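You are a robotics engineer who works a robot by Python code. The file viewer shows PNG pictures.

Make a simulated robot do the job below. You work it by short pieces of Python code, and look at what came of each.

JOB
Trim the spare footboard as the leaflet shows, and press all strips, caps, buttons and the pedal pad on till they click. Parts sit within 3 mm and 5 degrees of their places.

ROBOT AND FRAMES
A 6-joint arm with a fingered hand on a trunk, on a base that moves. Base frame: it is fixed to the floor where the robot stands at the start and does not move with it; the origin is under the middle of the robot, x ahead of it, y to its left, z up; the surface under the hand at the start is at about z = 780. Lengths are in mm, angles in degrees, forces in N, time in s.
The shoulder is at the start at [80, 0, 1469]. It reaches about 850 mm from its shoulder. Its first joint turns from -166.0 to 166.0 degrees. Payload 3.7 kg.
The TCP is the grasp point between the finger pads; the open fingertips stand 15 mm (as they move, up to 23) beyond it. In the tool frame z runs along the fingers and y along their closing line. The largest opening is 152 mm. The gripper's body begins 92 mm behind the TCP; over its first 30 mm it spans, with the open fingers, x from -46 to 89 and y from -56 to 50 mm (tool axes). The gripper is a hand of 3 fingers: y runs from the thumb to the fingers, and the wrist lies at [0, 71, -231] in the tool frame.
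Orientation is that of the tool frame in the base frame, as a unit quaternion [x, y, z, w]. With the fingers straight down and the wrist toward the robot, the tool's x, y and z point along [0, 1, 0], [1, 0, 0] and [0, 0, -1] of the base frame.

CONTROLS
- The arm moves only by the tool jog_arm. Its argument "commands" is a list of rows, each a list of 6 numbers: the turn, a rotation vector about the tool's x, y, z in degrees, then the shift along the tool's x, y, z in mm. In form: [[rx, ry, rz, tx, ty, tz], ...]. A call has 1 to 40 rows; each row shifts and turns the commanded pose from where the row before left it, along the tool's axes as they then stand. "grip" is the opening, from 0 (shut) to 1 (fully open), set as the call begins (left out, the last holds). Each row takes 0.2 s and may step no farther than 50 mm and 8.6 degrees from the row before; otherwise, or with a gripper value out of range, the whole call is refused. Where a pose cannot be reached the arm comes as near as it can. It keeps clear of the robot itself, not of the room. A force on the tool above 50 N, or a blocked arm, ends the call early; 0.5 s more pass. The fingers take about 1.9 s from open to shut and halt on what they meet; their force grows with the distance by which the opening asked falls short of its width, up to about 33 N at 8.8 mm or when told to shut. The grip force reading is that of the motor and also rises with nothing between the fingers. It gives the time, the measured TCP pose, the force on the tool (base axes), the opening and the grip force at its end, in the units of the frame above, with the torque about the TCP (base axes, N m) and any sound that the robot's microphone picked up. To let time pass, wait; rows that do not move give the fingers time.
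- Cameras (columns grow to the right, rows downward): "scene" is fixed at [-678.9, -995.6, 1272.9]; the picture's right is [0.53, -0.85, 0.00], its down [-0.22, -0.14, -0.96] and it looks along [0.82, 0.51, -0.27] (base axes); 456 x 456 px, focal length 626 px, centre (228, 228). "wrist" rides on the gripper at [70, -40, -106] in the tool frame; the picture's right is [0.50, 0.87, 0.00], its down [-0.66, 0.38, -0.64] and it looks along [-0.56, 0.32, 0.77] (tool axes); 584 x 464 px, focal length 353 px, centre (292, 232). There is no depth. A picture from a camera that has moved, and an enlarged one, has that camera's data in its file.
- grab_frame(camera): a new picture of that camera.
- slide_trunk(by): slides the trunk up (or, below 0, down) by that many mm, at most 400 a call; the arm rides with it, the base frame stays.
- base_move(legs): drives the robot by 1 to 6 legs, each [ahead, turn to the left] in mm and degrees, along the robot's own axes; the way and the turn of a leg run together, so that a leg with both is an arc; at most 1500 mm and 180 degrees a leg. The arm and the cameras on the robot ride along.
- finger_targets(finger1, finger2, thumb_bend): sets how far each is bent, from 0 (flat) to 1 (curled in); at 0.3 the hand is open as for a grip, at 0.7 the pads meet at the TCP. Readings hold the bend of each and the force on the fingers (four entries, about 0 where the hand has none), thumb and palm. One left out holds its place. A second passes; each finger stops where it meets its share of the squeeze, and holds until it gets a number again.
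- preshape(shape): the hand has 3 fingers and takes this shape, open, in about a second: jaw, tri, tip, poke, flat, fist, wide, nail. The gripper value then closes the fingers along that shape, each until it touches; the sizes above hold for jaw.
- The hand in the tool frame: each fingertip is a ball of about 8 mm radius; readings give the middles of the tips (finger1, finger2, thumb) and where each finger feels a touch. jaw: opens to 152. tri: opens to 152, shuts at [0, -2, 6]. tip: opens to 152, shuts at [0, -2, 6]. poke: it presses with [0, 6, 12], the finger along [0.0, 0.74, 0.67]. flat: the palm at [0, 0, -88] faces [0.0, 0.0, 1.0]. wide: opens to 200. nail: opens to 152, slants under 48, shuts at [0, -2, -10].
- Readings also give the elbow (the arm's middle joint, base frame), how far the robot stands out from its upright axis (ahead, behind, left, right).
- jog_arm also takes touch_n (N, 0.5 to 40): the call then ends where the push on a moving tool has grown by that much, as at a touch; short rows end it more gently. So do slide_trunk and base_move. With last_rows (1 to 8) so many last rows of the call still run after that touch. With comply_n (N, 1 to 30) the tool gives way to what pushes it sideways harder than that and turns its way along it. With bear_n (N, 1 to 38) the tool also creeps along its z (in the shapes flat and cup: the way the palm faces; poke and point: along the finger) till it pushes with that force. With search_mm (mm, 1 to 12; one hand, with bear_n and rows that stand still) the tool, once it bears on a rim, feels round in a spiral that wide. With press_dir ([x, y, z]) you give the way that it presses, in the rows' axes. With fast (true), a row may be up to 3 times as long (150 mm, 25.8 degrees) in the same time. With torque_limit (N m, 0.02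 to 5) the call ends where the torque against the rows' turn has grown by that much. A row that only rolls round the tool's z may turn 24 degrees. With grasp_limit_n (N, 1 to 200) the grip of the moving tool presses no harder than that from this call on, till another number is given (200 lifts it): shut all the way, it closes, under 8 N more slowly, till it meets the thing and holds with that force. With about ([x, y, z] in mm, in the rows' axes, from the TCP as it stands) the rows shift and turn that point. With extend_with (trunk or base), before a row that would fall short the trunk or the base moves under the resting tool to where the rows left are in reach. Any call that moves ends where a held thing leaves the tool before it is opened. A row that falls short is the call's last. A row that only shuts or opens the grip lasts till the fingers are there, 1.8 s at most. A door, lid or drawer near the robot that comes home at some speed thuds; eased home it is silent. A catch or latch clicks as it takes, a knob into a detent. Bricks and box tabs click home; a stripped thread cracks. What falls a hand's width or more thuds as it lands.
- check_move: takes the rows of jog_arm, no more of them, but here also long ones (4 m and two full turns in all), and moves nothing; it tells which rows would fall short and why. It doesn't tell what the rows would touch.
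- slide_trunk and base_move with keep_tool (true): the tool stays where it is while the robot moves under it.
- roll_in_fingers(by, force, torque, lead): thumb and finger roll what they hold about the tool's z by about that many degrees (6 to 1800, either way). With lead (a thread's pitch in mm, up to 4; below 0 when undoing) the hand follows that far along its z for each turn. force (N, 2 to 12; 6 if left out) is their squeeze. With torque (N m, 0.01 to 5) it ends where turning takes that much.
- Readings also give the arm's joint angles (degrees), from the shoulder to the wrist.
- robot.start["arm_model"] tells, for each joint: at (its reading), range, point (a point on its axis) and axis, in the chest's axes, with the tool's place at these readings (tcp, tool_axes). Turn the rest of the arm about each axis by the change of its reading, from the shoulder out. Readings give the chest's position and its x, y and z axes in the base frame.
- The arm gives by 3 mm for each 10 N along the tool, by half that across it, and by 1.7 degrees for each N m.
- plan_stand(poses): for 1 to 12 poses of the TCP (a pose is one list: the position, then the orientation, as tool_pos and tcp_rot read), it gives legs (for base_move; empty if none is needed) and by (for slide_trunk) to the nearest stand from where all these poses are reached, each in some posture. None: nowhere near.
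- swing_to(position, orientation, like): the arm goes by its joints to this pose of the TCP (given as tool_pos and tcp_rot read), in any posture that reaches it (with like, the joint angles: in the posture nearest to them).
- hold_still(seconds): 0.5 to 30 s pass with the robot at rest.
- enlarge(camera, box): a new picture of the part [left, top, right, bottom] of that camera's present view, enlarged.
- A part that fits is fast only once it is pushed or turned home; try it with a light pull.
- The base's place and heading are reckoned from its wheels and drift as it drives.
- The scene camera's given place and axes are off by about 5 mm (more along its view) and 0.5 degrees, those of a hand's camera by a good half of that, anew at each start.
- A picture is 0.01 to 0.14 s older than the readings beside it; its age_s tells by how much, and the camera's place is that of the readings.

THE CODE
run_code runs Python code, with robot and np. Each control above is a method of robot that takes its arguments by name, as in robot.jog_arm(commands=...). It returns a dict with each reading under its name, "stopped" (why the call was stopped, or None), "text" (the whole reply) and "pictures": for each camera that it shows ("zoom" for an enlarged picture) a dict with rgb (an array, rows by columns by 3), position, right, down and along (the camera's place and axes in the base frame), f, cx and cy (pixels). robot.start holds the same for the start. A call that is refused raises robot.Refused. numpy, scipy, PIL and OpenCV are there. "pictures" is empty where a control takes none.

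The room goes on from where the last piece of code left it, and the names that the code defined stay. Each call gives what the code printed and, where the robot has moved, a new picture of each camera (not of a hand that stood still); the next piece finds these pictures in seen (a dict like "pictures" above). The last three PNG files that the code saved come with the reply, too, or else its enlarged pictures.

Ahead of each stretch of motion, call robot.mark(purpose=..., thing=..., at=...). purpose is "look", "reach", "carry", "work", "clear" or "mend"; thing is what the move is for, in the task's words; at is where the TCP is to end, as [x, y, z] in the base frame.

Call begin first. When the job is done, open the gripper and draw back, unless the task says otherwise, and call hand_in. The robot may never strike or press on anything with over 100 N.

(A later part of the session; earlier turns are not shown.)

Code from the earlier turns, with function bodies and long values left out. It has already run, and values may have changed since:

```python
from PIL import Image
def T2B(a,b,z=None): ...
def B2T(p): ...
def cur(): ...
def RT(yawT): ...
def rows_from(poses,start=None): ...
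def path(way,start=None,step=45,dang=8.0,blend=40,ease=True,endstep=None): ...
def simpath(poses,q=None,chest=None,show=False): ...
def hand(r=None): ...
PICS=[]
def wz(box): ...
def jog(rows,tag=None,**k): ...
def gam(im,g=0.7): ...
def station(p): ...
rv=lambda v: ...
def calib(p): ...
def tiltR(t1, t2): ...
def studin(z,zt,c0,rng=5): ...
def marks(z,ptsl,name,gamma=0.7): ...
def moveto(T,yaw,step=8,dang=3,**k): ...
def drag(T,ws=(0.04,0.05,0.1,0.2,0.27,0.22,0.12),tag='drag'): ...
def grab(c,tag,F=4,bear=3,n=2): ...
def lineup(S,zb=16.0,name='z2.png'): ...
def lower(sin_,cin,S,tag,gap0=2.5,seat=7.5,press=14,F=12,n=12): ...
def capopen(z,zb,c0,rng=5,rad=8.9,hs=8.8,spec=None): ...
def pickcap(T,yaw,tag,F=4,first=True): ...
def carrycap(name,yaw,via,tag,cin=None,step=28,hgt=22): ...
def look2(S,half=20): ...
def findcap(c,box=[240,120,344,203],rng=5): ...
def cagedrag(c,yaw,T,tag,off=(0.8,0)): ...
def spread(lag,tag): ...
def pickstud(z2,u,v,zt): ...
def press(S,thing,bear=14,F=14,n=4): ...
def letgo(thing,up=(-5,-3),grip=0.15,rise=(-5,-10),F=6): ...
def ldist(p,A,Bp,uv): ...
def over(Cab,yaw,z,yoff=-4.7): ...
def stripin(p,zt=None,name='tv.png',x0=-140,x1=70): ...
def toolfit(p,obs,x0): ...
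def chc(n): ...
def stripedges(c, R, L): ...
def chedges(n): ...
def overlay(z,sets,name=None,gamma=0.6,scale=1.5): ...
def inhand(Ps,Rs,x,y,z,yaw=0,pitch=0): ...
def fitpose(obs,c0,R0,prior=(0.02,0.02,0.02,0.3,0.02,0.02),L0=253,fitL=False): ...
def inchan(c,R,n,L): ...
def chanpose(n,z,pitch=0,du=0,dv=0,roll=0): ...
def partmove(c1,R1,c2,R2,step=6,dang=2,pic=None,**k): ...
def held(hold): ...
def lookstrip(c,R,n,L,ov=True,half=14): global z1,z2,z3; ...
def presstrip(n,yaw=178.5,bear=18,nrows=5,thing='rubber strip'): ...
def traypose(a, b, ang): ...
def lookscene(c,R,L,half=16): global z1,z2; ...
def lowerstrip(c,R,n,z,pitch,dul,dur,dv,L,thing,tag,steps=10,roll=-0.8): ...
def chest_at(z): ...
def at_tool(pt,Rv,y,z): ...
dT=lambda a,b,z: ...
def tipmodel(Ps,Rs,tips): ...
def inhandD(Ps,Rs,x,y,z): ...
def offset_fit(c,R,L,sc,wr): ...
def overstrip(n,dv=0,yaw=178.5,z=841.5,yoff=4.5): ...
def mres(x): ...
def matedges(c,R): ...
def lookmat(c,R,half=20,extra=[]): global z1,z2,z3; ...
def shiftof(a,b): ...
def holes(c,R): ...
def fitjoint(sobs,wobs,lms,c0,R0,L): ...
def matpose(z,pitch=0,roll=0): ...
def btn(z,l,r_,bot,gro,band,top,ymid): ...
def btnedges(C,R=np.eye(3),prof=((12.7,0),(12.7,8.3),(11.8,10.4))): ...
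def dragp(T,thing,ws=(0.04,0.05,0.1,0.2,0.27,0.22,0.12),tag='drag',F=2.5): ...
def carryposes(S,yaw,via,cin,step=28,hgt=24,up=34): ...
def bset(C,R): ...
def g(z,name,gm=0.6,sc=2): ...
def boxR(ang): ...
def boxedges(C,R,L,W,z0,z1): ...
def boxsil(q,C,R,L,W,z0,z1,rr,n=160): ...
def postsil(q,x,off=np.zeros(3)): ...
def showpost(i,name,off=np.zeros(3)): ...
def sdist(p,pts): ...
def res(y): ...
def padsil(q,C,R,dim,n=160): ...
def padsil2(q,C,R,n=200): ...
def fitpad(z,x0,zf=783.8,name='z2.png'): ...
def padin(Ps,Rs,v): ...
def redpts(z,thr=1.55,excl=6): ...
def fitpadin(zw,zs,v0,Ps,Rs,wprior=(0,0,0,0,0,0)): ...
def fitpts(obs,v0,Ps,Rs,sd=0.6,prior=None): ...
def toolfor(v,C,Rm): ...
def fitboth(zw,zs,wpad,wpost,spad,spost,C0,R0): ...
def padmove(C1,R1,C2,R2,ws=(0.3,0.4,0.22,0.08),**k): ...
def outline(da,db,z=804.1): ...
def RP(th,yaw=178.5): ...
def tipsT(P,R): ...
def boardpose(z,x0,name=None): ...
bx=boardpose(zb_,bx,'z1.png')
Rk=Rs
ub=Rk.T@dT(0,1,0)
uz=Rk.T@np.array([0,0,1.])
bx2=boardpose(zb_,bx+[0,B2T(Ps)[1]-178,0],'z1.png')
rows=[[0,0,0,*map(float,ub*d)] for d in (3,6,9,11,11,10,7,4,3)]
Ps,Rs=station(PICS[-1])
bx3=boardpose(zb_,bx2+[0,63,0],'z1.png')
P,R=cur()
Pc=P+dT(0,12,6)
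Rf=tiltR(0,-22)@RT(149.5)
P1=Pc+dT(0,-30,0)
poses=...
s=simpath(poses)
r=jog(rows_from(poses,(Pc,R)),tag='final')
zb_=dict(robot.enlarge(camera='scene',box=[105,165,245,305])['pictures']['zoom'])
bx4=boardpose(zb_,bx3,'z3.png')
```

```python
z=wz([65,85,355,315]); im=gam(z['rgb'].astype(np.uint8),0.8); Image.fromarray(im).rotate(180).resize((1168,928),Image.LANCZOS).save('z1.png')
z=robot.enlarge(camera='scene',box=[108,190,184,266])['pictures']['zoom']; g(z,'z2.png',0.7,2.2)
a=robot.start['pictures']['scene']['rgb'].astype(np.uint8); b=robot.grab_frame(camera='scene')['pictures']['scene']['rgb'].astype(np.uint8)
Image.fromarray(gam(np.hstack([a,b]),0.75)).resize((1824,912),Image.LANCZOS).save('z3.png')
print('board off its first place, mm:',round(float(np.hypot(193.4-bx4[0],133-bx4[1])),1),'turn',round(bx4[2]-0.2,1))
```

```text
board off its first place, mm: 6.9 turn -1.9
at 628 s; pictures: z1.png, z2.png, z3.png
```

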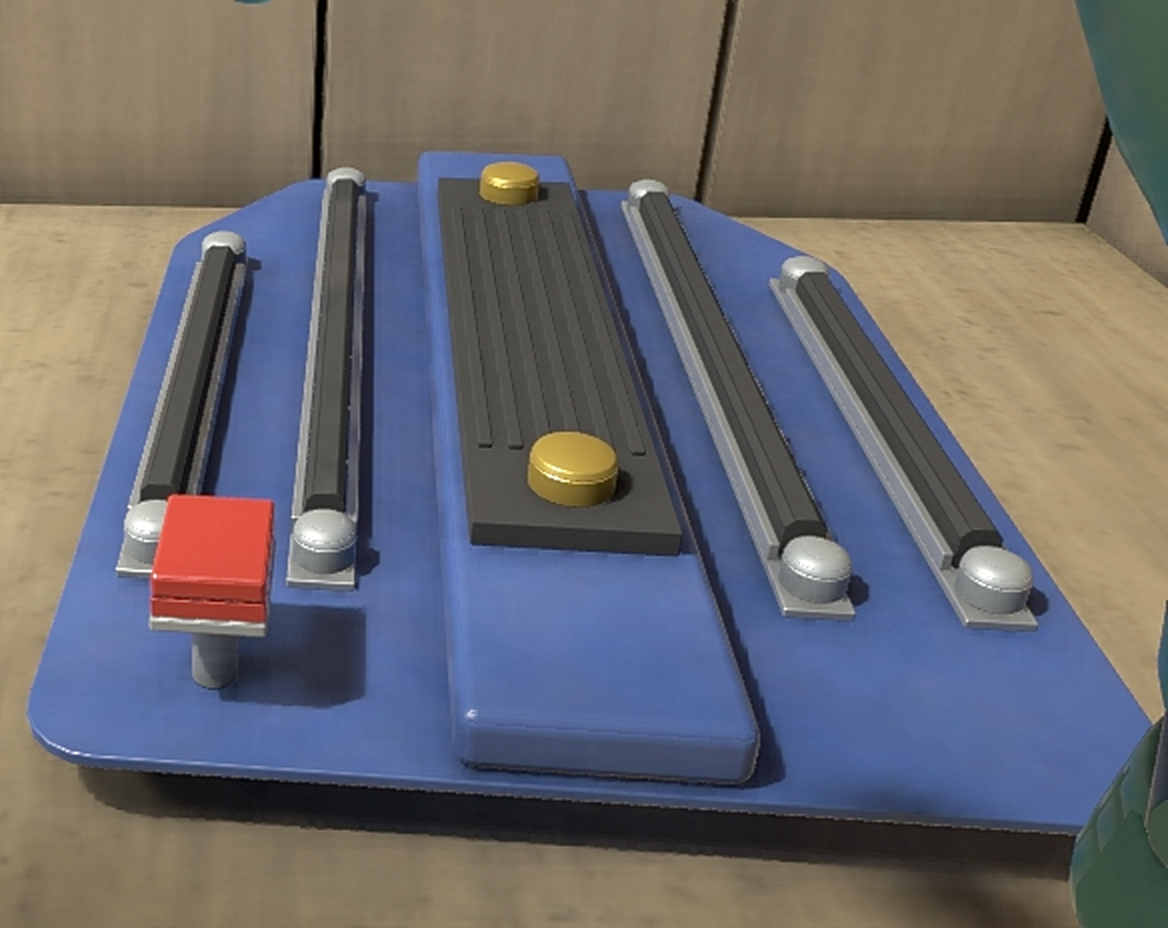

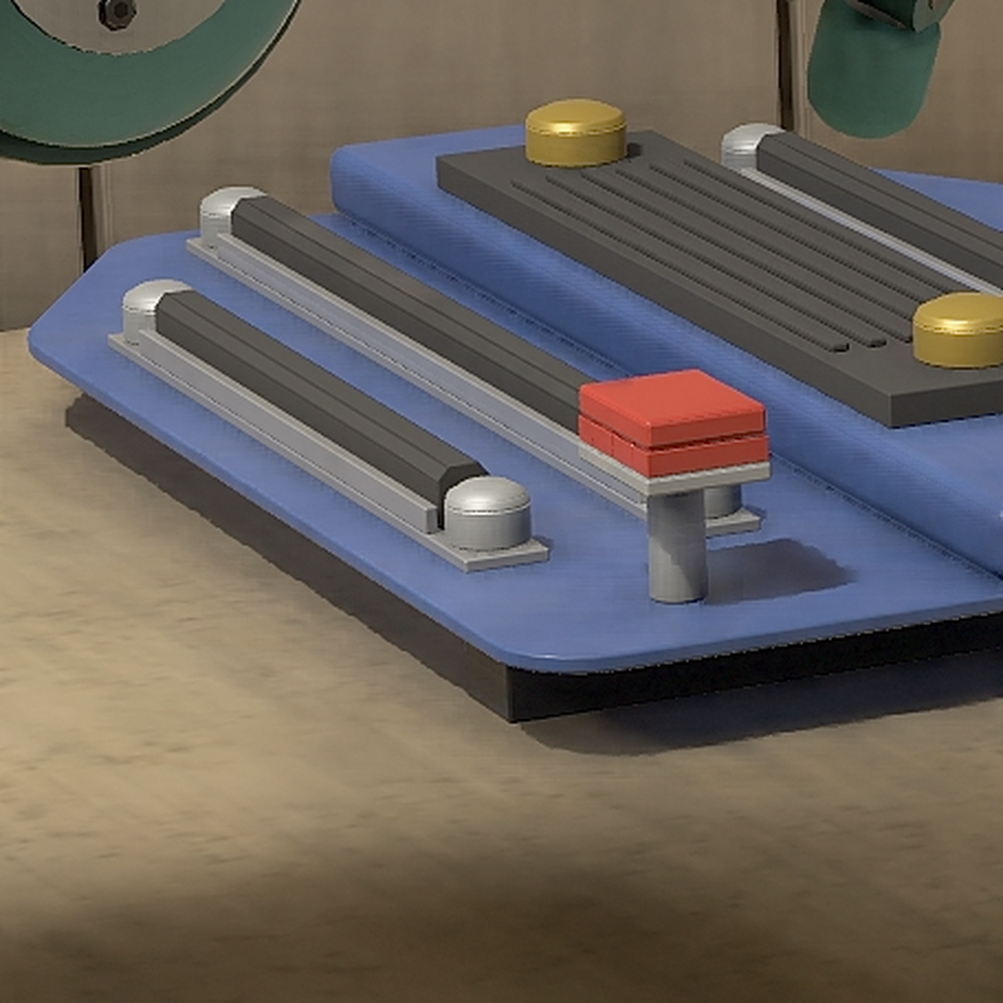

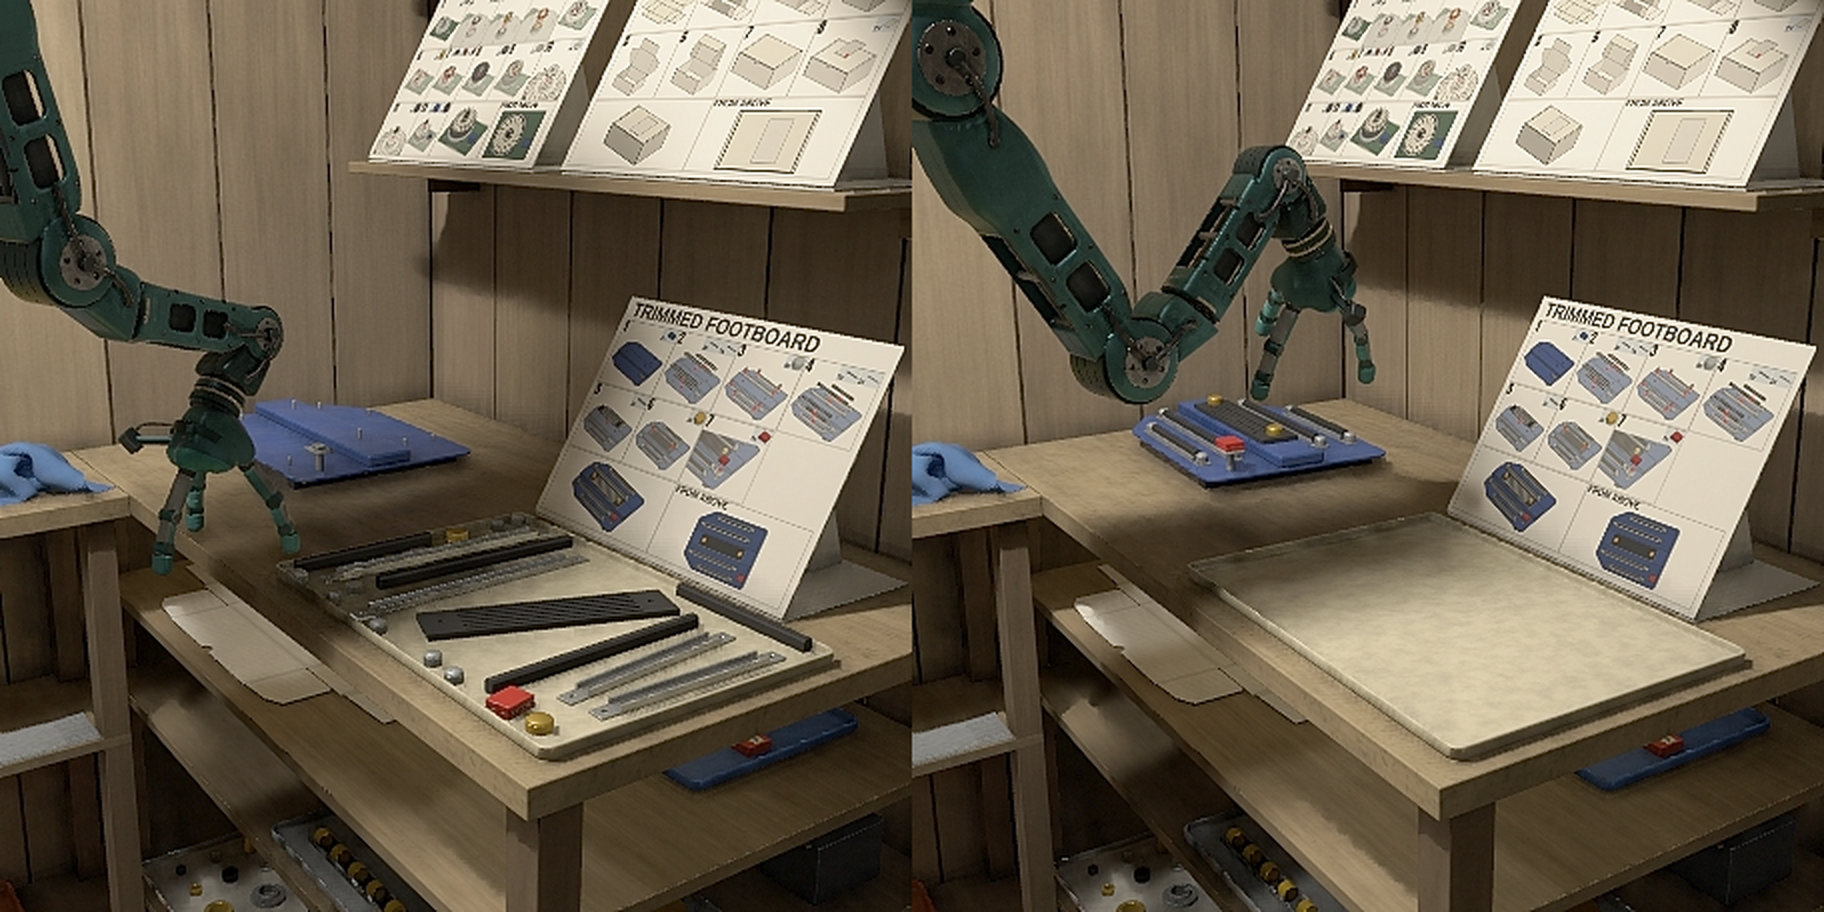

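Request:
hand_in()

```text
Handed in.
```

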